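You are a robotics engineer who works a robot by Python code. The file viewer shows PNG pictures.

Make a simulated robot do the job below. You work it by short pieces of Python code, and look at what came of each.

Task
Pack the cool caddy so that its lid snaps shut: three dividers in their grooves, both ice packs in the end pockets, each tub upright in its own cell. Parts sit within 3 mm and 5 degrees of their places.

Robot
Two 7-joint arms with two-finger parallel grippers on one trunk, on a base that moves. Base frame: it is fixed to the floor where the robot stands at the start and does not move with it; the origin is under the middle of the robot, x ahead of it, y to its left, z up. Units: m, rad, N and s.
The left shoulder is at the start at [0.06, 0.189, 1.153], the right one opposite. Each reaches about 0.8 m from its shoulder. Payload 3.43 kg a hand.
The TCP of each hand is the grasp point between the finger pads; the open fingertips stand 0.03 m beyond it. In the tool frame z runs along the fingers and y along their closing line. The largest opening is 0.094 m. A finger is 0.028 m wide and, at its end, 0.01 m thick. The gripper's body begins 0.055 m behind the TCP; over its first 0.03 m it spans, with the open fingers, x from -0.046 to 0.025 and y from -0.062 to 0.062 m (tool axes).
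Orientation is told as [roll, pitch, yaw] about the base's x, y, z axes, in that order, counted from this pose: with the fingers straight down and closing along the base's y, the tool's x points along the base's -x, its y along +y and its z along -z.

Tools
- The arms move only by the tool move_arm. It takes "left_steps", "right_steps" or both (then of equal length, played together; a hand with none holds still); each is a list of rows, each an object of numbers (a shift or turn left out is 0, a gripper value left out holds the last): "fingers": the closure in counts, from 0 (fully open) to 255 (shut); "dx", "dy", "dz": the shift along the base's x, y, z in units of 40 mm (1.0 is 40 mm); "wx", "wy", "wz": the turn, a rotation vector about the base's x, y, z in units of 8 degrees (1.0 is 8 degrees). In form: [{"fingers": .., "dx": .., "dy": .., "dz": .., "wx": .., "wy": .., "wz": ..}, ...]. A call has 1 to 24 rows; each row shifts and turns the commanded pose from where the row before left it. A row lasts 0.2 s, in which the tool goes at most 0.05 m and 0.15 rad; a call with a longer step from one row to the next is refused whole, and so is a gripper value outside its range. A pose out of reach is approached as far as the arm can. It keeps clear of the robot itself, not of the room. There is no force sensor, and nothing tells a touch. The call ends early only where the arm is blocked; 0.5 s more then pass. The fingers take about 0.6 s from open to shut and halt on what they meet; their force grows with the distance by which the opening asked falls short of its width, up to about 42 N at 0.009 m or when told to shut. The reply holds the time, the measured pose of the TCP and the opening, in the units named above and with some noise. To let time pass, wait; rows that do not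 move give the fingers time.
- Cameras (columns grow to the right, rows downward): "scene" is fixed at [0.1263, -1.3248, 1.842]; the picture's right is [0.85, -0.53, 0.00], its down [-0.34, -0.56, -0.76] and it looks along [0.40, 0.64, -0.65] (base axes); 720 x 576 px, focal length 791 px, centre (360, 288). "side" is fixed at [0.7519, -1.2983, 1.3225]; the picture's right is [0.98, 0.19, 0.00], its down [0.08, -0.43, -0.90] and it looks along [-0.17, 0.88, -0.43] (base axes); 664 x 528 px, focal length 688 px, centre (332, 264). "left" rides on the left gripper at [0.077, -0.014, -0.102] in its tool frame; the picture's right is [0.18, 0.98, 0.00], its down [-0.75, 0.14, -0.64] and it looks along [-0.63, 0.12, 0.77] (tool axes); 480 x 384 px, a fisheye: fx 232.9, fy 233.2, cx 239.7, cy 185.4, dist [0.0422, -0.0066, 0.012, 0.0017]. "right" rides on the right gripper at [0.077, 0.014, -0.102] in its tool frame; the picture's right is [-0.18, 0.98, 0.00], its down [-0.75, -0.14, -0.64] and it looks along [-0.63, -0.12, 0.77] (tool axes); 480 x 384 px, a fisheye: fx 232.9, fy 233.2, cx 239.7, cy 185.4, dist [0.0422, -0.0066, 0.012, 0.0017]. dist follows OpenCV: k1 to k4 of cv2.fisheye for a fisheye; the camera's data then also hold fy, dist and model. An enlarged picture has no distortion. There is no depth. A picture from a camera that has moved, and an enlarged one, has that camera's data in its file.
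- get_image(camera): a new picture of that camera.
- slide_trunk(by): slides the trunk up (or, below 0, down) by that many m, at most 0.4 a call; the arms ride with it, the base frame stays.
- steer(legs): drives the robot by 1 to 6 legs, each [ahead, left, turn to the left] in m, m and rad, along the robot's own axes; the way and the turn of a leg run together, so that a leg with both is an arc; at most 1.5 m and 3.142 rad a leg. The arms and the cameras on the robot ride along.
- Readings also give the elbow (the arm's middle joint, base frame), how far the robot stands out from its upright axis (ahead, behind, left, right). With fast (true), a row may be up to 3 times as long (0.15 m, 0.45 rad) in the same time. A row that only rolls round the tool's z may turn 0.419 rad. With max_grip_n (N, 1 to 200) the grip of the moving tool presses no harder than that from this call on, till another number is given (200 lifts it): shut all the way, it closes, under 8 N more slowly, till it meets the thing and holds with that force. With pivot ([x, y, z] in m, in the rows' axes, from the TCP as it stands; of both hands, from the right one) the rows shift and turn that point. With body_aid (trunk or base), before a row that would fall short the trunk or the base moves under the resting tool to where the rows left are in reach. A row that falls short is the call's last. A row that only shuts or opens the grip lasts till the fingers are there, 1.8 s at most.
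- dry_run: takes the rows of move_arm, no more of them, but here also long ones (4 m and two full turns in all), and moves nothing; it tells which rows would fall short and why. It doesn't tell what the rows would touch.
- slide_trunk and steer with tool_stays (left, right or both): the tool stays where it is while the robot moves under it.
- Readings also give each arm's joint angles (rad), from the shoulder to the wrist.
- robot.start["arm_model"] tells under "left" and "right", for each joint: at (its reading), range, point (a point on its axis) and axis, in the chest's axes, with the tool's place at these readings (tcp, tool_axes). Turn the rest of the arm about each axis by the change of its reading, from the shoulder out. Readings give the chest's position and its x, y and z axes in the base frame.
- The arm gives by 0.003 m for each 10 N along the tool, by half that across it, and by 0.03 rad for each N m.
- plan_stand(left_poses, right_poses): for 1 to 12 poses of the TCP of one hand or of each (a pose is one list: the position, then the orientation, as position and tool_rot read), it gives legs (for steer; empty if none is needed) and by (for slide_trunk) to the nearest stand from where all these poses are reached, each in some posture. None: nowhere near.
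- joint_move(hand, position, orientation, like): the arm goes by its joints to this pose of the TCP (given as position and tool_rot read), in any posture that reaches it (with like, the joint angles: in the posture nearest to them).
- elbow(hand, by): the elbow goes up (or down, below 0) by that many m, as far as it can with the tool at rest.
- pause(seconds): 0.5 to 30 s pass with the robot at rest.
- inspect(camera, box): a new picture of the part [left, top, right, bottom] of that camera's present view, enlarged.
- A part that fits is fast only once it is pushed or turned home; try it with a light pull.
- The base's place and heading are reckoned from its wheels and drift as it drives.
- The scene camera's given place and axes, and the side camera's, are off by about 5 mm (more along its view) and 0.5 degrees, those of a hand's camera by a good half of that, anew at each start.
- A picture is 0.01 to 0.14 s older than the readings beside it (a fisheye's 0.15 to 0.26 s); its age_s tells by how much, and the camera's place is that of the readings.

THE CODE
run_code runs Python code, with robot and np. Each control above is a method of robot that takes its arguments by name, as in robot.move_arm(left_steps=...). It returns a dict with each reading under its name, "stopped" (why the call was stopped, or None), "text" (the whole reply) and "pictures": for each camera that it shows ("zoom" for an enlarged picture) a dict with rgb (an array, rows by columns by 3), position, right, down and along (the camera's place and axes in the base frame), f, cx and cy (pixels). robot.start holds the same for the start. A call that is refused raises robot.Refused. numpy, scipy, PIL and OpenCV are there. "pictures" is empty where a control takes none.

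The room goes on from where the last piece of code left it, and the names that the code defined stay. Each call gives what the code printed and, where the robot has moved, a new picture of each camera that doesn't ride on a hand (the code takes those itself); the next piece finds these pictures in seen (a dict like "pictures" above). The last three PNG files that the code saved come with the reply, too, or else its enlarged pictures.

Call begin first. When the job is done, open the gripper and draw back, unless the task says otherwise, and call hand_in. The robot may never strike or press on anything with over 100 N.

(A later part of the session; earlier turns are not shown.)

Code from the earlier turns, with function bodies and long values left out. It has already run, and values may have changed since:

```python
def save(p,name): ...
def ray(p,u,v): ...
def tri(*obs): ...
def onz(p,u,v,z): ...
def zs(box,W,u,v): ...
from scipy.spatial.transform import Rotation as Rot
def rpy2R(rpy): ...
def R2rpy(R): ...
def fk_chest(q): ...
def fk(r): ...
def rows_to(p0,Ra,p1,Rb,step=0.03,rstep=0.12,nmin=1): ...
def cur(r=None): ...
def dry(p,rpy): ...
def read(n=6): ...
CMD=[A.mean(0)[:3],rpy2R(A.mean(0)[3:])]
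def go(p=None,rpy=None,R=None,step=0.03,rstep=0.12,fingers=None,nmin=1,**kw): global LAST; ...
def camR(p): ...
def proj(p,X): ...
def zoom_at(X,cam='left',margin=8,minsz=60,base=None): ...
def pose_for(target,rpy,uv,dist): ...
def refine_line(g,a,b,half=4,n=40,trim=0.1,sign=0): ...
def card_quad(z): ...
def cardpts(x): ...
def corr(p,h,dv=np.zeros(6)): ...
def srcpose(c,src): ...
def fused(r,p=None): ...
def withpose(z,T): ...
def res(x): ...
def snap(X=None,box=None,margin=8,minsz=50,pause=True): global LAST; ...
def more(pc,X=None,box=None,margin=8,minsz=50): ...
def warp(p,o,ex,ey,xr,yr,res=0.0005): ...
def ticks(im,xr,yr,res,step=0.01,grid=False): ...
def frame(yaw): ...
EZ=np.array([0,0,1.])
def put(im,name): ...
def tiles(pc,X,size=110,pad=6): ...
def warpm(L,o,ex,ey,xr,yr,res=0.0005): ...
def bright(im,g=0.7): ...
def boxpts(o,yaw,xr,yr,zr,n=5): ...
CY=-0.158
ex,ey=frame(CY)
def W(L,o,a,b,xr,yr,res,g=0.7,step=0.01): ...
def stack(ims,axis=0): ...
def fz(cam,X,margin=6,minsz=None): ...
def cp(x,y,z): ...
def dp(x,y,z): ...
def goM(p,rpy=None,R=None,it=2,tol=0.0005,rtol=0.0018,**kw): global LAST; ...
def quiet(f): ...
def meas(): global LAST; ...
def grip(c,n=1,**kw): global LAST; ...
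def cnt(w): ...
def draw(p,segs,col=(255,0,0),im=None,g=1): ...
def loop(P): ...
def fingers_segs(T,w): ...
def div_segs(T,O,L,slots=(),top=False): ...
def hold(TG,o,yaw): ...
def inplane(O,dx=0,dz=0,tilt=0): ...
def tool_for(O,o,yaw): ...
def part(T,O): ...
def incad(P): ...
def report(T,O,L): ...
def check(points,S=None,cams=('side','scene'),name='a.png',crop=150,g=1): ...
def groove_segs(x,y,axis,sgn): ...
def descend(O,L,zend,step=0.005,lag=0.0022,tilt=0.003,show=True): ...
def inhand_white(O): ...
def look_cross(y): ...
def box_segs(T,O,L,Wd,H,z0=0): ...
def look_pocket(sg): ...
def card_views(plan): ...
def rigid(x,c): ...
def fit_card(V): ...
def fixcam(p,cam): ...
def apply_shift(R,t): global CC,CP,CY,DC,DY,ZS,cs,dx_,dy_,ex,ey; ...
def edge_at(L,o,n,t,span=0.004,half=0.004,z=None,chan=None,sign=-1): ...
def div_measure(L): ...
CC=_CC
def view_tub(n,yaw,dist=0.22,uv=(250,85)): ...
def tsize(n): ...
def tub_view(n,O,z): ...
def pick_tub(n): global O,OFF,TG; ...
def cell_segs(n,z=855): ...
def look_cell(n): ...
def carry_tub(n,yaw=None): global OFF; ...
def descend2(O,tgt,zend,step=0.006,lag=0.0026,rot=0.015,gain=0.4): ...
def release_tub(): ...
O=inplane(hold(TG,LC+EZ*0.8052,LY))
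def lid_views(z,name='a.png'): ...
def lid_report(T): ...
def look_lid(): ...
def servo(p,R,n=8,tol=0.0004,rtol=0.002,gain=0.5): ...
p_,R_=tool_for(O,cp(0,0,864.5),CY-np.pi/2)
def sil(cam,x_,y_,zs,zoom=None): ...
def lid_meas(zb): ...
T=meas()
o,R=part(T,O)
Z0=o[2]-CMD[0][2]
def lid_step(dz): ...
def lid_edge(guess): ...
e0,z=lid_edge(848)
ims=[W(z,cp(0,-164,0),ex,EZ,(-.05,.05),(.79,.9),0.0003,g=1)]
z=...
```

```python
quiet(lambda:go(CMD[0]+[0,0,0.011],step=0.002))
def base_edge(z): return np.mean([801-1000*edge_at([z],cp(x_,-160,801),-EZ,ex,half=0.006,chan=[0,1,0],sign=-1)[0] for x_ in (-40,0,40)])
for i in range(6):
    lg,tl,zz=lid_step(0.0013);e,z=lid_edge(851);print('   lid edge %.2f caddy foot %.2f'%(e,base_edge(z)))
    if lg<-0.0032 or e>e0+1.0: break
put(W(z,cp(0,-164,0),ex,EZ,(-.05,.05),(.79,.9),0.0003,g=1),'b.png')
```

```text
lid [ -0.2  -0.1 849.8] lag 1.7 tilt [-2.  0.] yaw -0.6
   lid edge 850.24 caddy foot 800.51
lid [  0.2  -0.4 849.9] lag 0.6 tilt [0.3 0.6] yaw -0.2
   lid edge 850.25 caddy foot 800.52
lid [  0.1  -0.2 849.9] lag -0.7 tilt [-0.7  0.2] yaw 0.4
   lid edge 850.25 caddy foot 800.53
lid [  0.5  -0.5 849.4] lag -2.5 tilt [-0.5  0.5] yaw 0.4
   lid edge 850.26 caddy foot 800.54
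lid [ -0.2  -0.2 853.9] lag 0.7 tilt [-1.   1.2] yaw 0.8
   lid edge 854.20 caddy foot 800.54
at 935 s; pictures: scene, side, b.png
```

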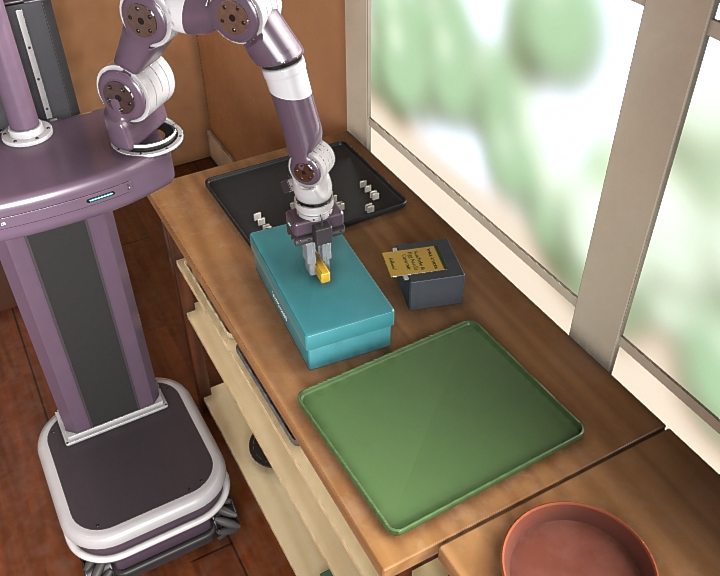

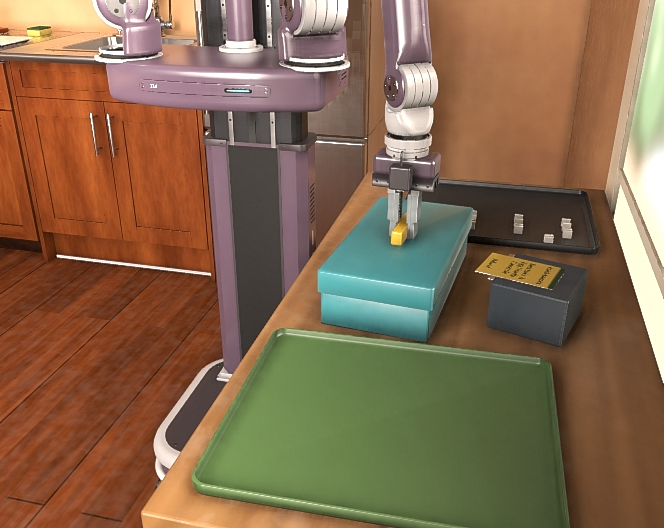

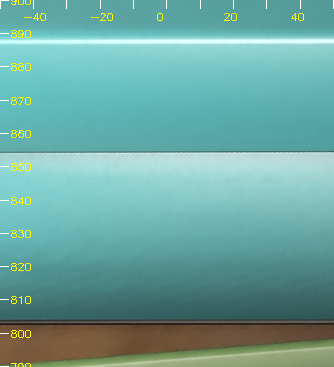

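```python
for i in range(12):
    lg,tl,zz=lid_step(-0.0015);e,z=lid_edge(851);print('   lid edge %.2f'%e)
    if lg>0.0105 or np.abs(tl).max()>0.015: break
quiet(lambda:go(CMD[0]+[0,0,lg-0.002],step=0.002))
for i in range(5):
    lg,tl,zz=lid_step(0.0009);e,z=lid_edge(851);print('   lid edge %.2f caddy foot %.2f'%(e,base_edge(z)))
    if lg<-0.0012 or e>e0+1.0: break
put(W(z,cp(0,-164,0),ex,EZ,(-.05,.05),(.79,.9),0.0003,g=1),'b.png')
```

```text
lid [ -0.2   0.2 851.8] lag 0.0 tilt [-0.8  0.6] yaw -0.6
   lid edge 852.73
lid [  0.1   0.1 850.7] lag 0.4 tilt [-1.3  0.7] yaw 0.3
   lid edge 851.38
lid [ -0.3  -0.1 849.9] lag 1.2 tilt [-2.5  2. ] yaw -0.3
   lid edge 850.44
lid [ -0.6   0.3 849.7] lag 2.5 tilt [-2.1 -0.4] yaw -0.3
   lid edge 850.36
lid [ -0.8  -0.3 849.2] lag 3.5 tilt [-1.3 -0. ] yaw -1.8
   lid edge 850.32
lid [ -0.7  -0.4 849.3] lag 5.0 tilt [-2.7 -0.1] yaw -1.9
   lid edge 850.29
lid [  0.3  -0.2 849.5] lag 6.7 tilt [-4.4 -0.5] yaw -2.4
   lid edge 850.30
lid [  0.5  -0.4 849.6] lag 8.3 tilt [-3.1  0.3] yaw -0.7
   lid edge 850.34
lid [  0.   -0.1 850. ] lag 10.3 tilt [-2.9  0.9] yaw -1.7
   lid edge 850.33
lid [ -0.4   0.3 849.8] lag 11.5 tilt [-4.  -0.1] yaw -0.6
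   lid edge 850.34
lid [ -0.5   0.  850.1] lag 1.4 tilt [-2.2 -0.3] yaw -1.6
   lid edge 850.42 caddy foot 800.56
lid [  0.1   0.3 850.3] lag 0.7 tilt [-1.6  0.4] yaw 0.0
   lid edge 851.10 caddy foot 800.56
lid [ -0.3   0.4 850.6] lag 0.1 tilt [-0.1  1.6] yaw -0.4
   lid edge 851.68 caddy foot 800.56
at 948 s; pictures: scene, side, b.png
```

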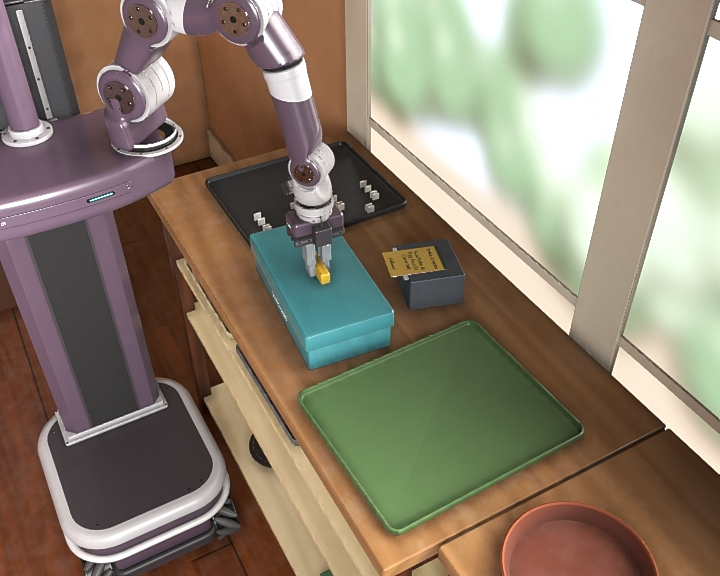

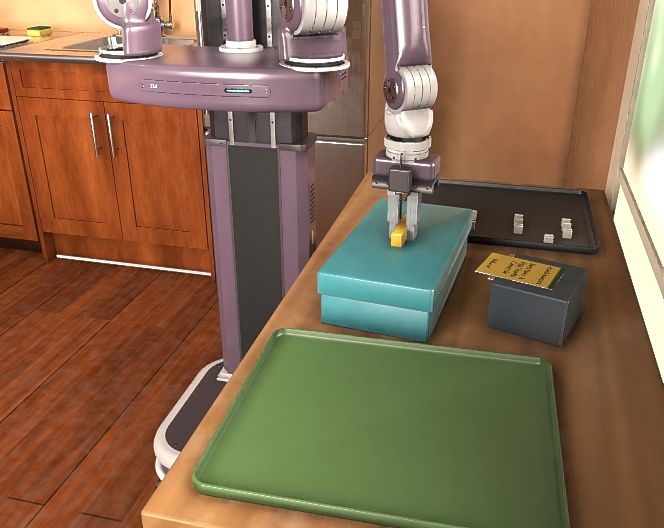

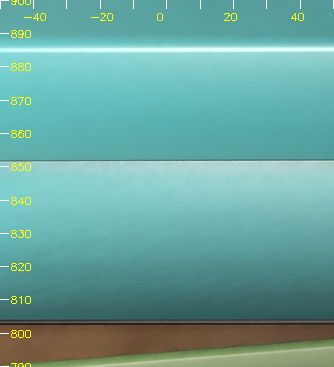

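```python
quiet(lambda:go(CMD[0]+[0,0,0.012],step=0.002));lid_report(meas())
quiet(lambda:go(CMD[0]+[0,0,0.045],step=0.008));LAST=robot.pause(seconds=2)
put(fz('side',[cp(-90,-165,800),cp(90,-165,800),cp(90,165,945),cp(-90,-165,945)])['rgb'],'c.png')
quiet(lambda:go(CMD[0]+[0,0,-0.028],step=0.006))
O=inplane(O,dz=0.0006)
p_,R_=tool_for(O,cp(0,0,880),CY-np.pi/2);T=servo(p_,R_,n=3,tol=0.0006,rtol=0.003)
quiet(lambda:go(CMD[0]+[0,0,-0.0155],step=0.004))
p_,R_=tool_for(O,cp(0,0,864.5),CY-np.pi/2)
T=servo(p_,R_,n=10);lid_meas(864.5);look_lid()
```

```text
lid [  0.1  -0.1 862.7] corners z [np.float64(863.0), np.float64(863.0), np.float64(862.4), np.float64(862.5)] yaw mrad -0.0
servo k 1 err [ 0.1 -0.4  0.3] [ 0.8 -0.5  0.4]
servo k 1 err [ 0.3 -0.1 -0.2] [ 0.8 -1.5 -0.2]
side -1 -1 caddy -0.83 (15.2) lid -1.87 (20.5) diff -1.03 [-0.93 -0.36]
side 1 1 caddy -0.62 (2.6) lid -0.07 (4.2) diff 0.55 [0.99 0.13]
scene -1 1 caddy 0.20 (7.1) lid -0.45 (1.9) diff -0.64 [-0.97  0.23]
scene 1 -1 caddy -0.86 (8.7) lid -0.75 (12.3) diff 0.11 [ 0.9  -0.44]
dx,dy mm, yaw mrad, size [ 0.65  0.69  0.05 -0.18]
side lid bottom edge [np.float64(864.95), np.float64(865.16)]
scene lid bottom edge [np.float64(865.01), np.float64(865.2)]
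lid [ -0.   -0.2 864.3] corners z [np.float64(864.6), np.float64(864.7), np.float64(864.0), np.float64(864.1)] yaw mrad -0.5
at 960 s; pictures: scene, side, c.png, a.png
```

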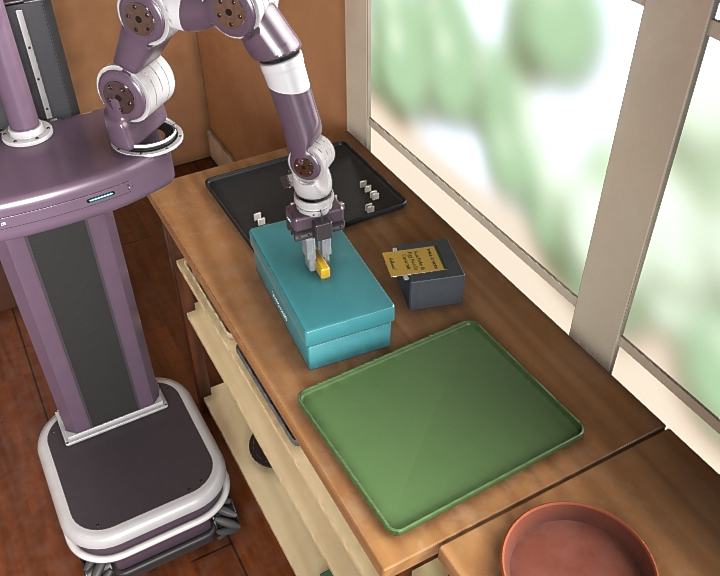

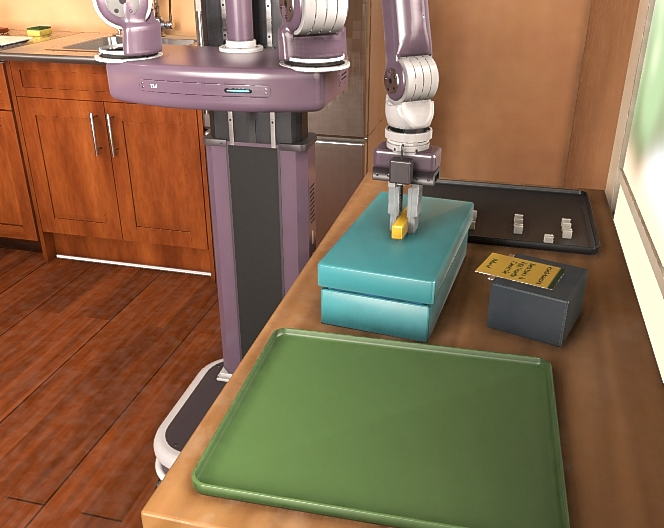

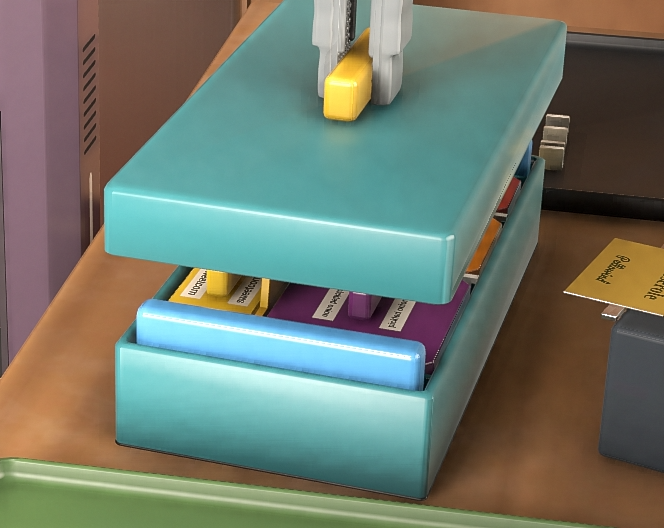

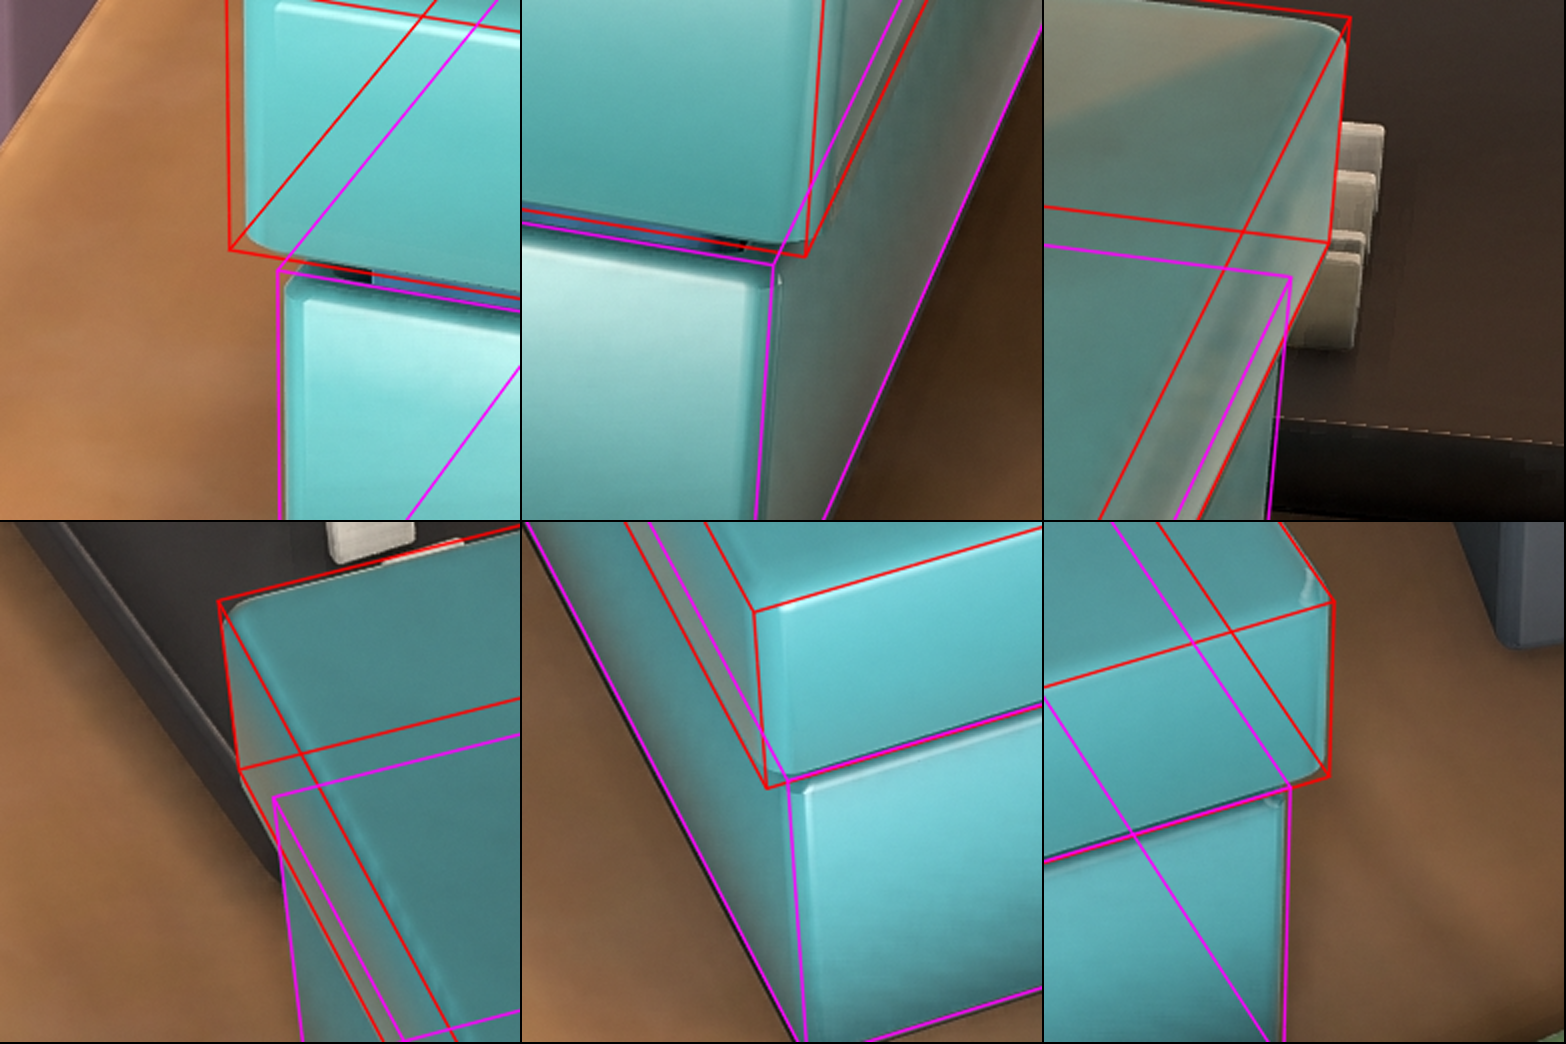

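```python
quiet(lambda:go(CMD[0]-ex*0.0005-ey*0.0002))
T=meas();o,R=part(T,O);Z0=o[2]-CMD[0][2]
for i in range(16):
    lg,tl,zz=lid_step(-0.002)
    if zz<0.857:
        e,z=lid_edge(851);print('   lid edge %.2f, free lid would be at %.1f'%(e,(CMD[0][2]+Z0)*1000))
    if lg>0.0095 or np.abs(tl).max()>0.015: break
LAST=robot.pause(seconds=1);e0,z=lid_edge(851)
quiet(lambda:go(CMD[0]+[0,0,0.8490-(CMD[0][2]+Z0)],step=0.002))
for i in range(3):
    lg,tl,zz=lid_step(0.0009);e,z=lid_edge(851);print('   lid edge %.2f, free lid would be at %.1f, caddy foot %.2f'%(e,(CMD[0][2]+Z0)*1000,base_edge(z)))
    if lg<-0.0014 or e>e0+0.8: break
put(W(z,cp(0,-164,0),ex,EZ,(-.05,.05),(.79,.9),0.0003,g=1),'b.png')
```

```text
lid [ -1.1  -0.1 862.1] lag -0.5 tilt [-1.4  1.2] yaw 0.1
lid [  0.4  -0.3 860.9] lag 0.3 tilt [-0.4  1.8] yaw -0.1
lid [ -0.5  -0.6 858.6] lag 0.1 tilt [-0.9  1.1] yaw 0.6
lid [ -0.8  -0.5 856. ] lag -0.5 tilt [-1.3  1. ] yaw 0.2
   lid edge 856.75, free lid would be at 856.6
lid [ -1.1   0.2 854.4] lag -0.2 tilt [-1.5  1.1] yaw -1.0
   lid edge 854.94, free lid would be at 854.6
lid [ -0.2  -1.1 852.4] lag -0.2 tilt [-0.8  1.7] yaw 0.2
   lid edge 852.44, free lid would be at 852.6
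lid [ -0.8   0.1 850.4] lag -0.1 tilt [-2.3 -0.2] yaw -0.3
   lid edge 850.29, free lid would be at 850.6
lid [ -0.7  -0.1 850.5] lag 1.9 tilt [-1.3  0.3] yaw 0.2
   lid edge 850.29, free lid would be at 848.6
lid [  0.1  -0.1 850.4] lag 3.8 tilt [-0.7  1. ] yaw 0.1
   lid edge 850.29, free lid would be at 846.6
lid [  0.1  -0.1 850.5] lag 5.9 tilt [-1.4  0.8] yaw 0.6
   lid edge 850.29, free lid would be at 844.6
lid [ -0.3  -0.4 850.1] lag 7.6 tilt [-3.8  0.6] yaw -0.3
   lid edge 850.29, free lid would be at 842.6
lid [  0.2  -0.1 850.2] lag 9.7 tilt [-5.  -0.2] yaw -0.3
   lid edge 850.29, free lid would be at 840.6
lid [ -1.2  -0.3 849.9] lag 0.0 tilt [-3.2 -0.4] yaw -0.0
   lid edge 850.30, free lid would be at 849.9, caddy foot 800.57
lid [ -0.7  -0.8 850.2] lag -0.6 tilt [-0.5  1.3] yaw -0.4
   lid edge 850.30, free lid would be at 850.8, caddy foot 800.58
lid [ -0.8  -0.6 850.1] lag -1.6 tilt [-0.9  0.9] yaw -0.4
   lid edge 850.30, free lid would be at 851.7, caddy foot 800.58
at 979 s; pictures: scene, side, b.png
```

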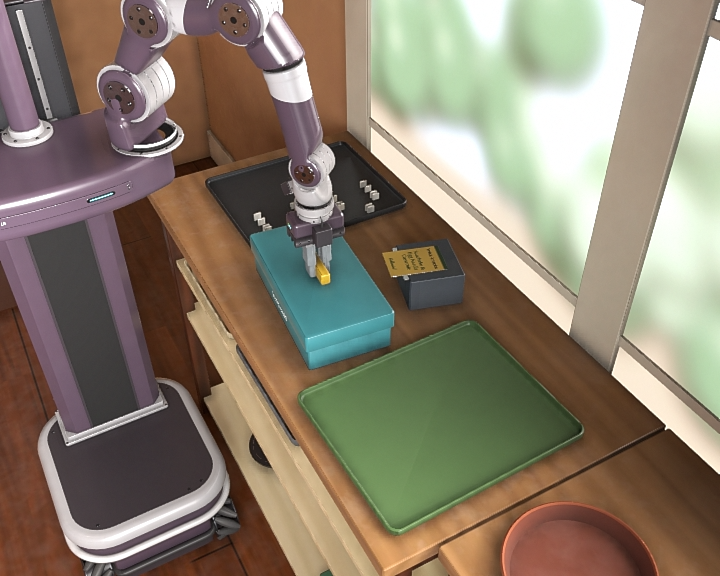

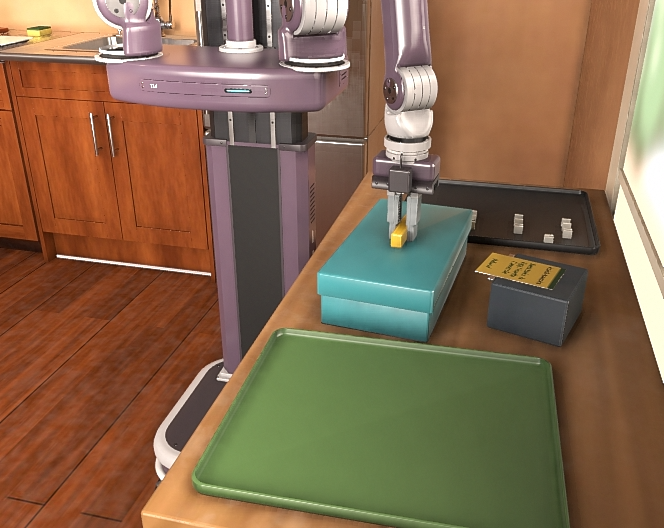

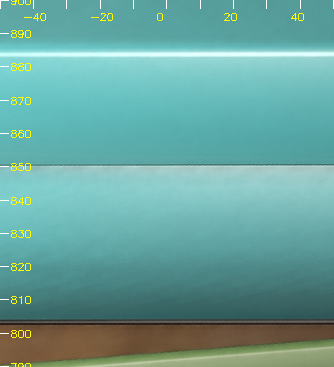

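```python
quiet(lambda:go(CMD[0]+[0,0,-0.0022],step=0.002))
grip(cnt(0.028));grip(cnt(0.05))
quiet(lambda:go(CMD[0]+[0,0,0.03],step=0.008));quiet(lambda:go(CMD[0]+[0,0,0.09]));grip(0)
quiet(lambda:go(cp(0,14,1080),[0,0,CY]));pc=snap();L=tiles(pc,boxpts(CC,CY,(-.09,.09),(-.17,.17),(0.885,)))
put(W(L,cp(0,0,884),ey,-ex,(-.18,.18),(-.1,.1),0.0004,g=0.85),'a.png')
go([0.53,-0.25,1.12],[0,0,-1.2]);LAST=robot.pause(seconds=2)
e,z=lid_edge(851);print('lid edge',e,'foot',base_edge(z));lid_meas(850.3)
put(stack([fz(c,boxpts(CC,CY,(-.09,.09),(-.17,.17),(0.8,0.91),n=2))['rgb'] for c in ['side','scene']],1),'b.png')
print(LAST['text'])
```

```text
width 0.0275 None
width 0.0356 stopped in row 1 (left hand): the arm was blocked; the commanded pose is now the measured one
width 0.094 None
at [ 0.53 -0.25  1.12] [ 0.   0.  -1.2] err mm [-3.3  1.8  3.8] mrad [5. 1. 1.] w 0.094
lid edge 850.3037271138725 foot 800.5798017368955
side -1 -1 caddy -0.81 (14.9) lid -1.00 (20.3) diff -0.19 [-0.93 -0.36]
side 1 1 caddy -0.62 (2.1) lid -0.80 (4.4) diff -0.18 [0.99 0.13]
scene -1 1 caddy 0.31 (6.2) lid -0.04 (2.0) diff -0.35 [-0.97  0.23]
scene 1 -1 caddy -0.91 (8.4) lid -0.97 (11.7) diff -0.06 [ 0.9  -0.44]
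dx,dy mm, yaw mrad, size [ 0.07 -0.24 -0.06 -0.22]
side lid bottom edge [np.float64(850.74), np.float64(850.85)]
scene lid bottom edge [np.float64(851.08), np.float64(851.18)]
time: 993.3
left_position: [0.5267, -0.2482, 1.124]
left_tool_rot: [0.001, 0.005, -1.199]
left_gripper_width: 0.094
left_joint angles: [0.332, -0.199, 0.426, 2.262, 0.002, 0.654, 0.096]
left_elbow: [0.4752, -0.065, 1.5213]
right_position: [-0.2301, -0.168, 1.1115]
right_tool_rot: [0.002, 0.002, -1.628]
right_gripper_width: 0.094
right_joint angles: [1.045, 0.3, 0.188, 1.929, 0.0, 0.726, -1.045]
right_elbow: [-0.0458, -0.0752, 1.4965]
trunk travel left (down, up): [-0.792, 0.198]
robot x, y, heading: [0.2803, 0.0404, -1.623]
stands out: [0.329, 0.26, 0.325, 0.561]
chest position: [0.2795, 0.0432, 1.2201]
chest axes: [[-0.0559, -0.9984, -0.0004], [0.9984, -0.0559, 0.0007], [-0.0007, -0.0004, 1.0]]
at 993 s; pictures: scene, side, a.png, b.png
```

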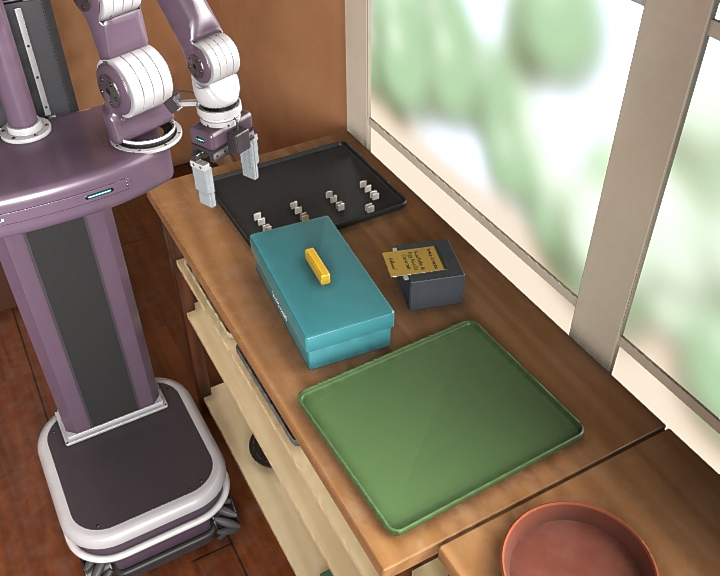

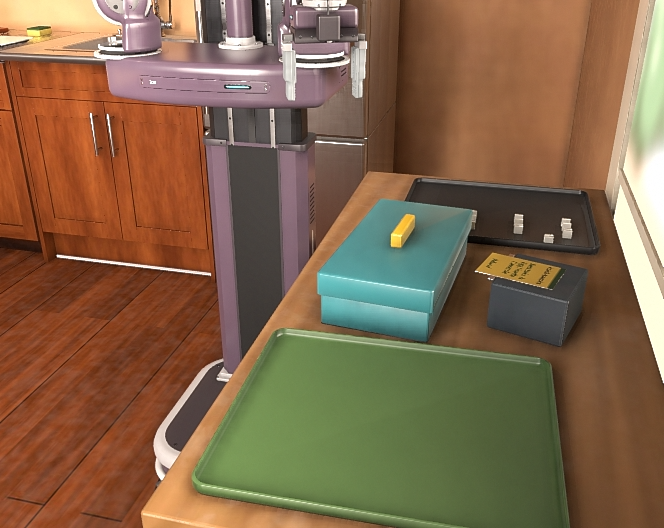

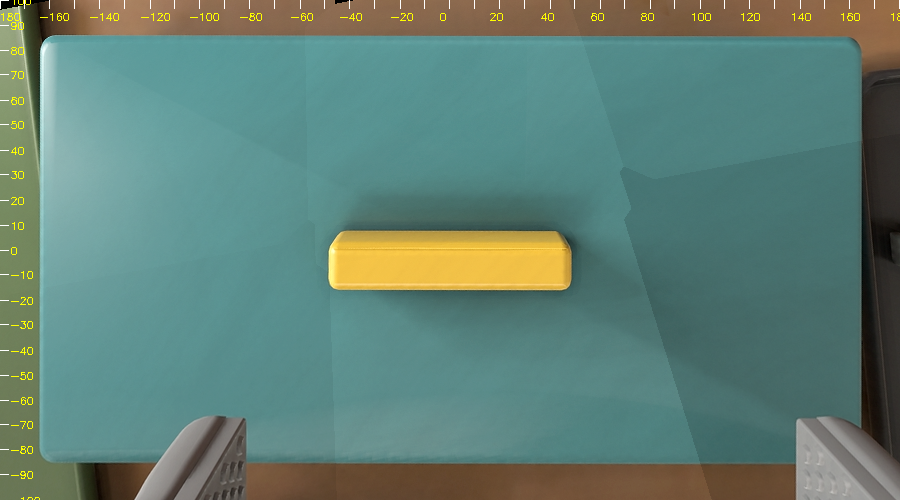

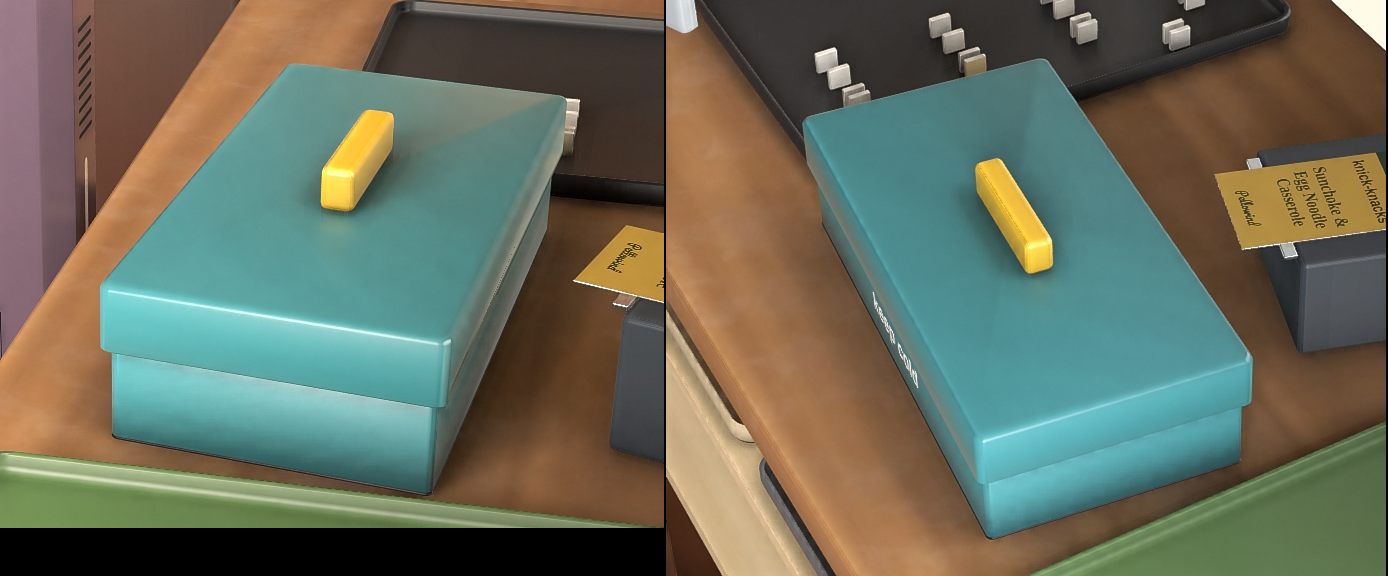

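Request:
hand_in()

```text
Handed in.
```

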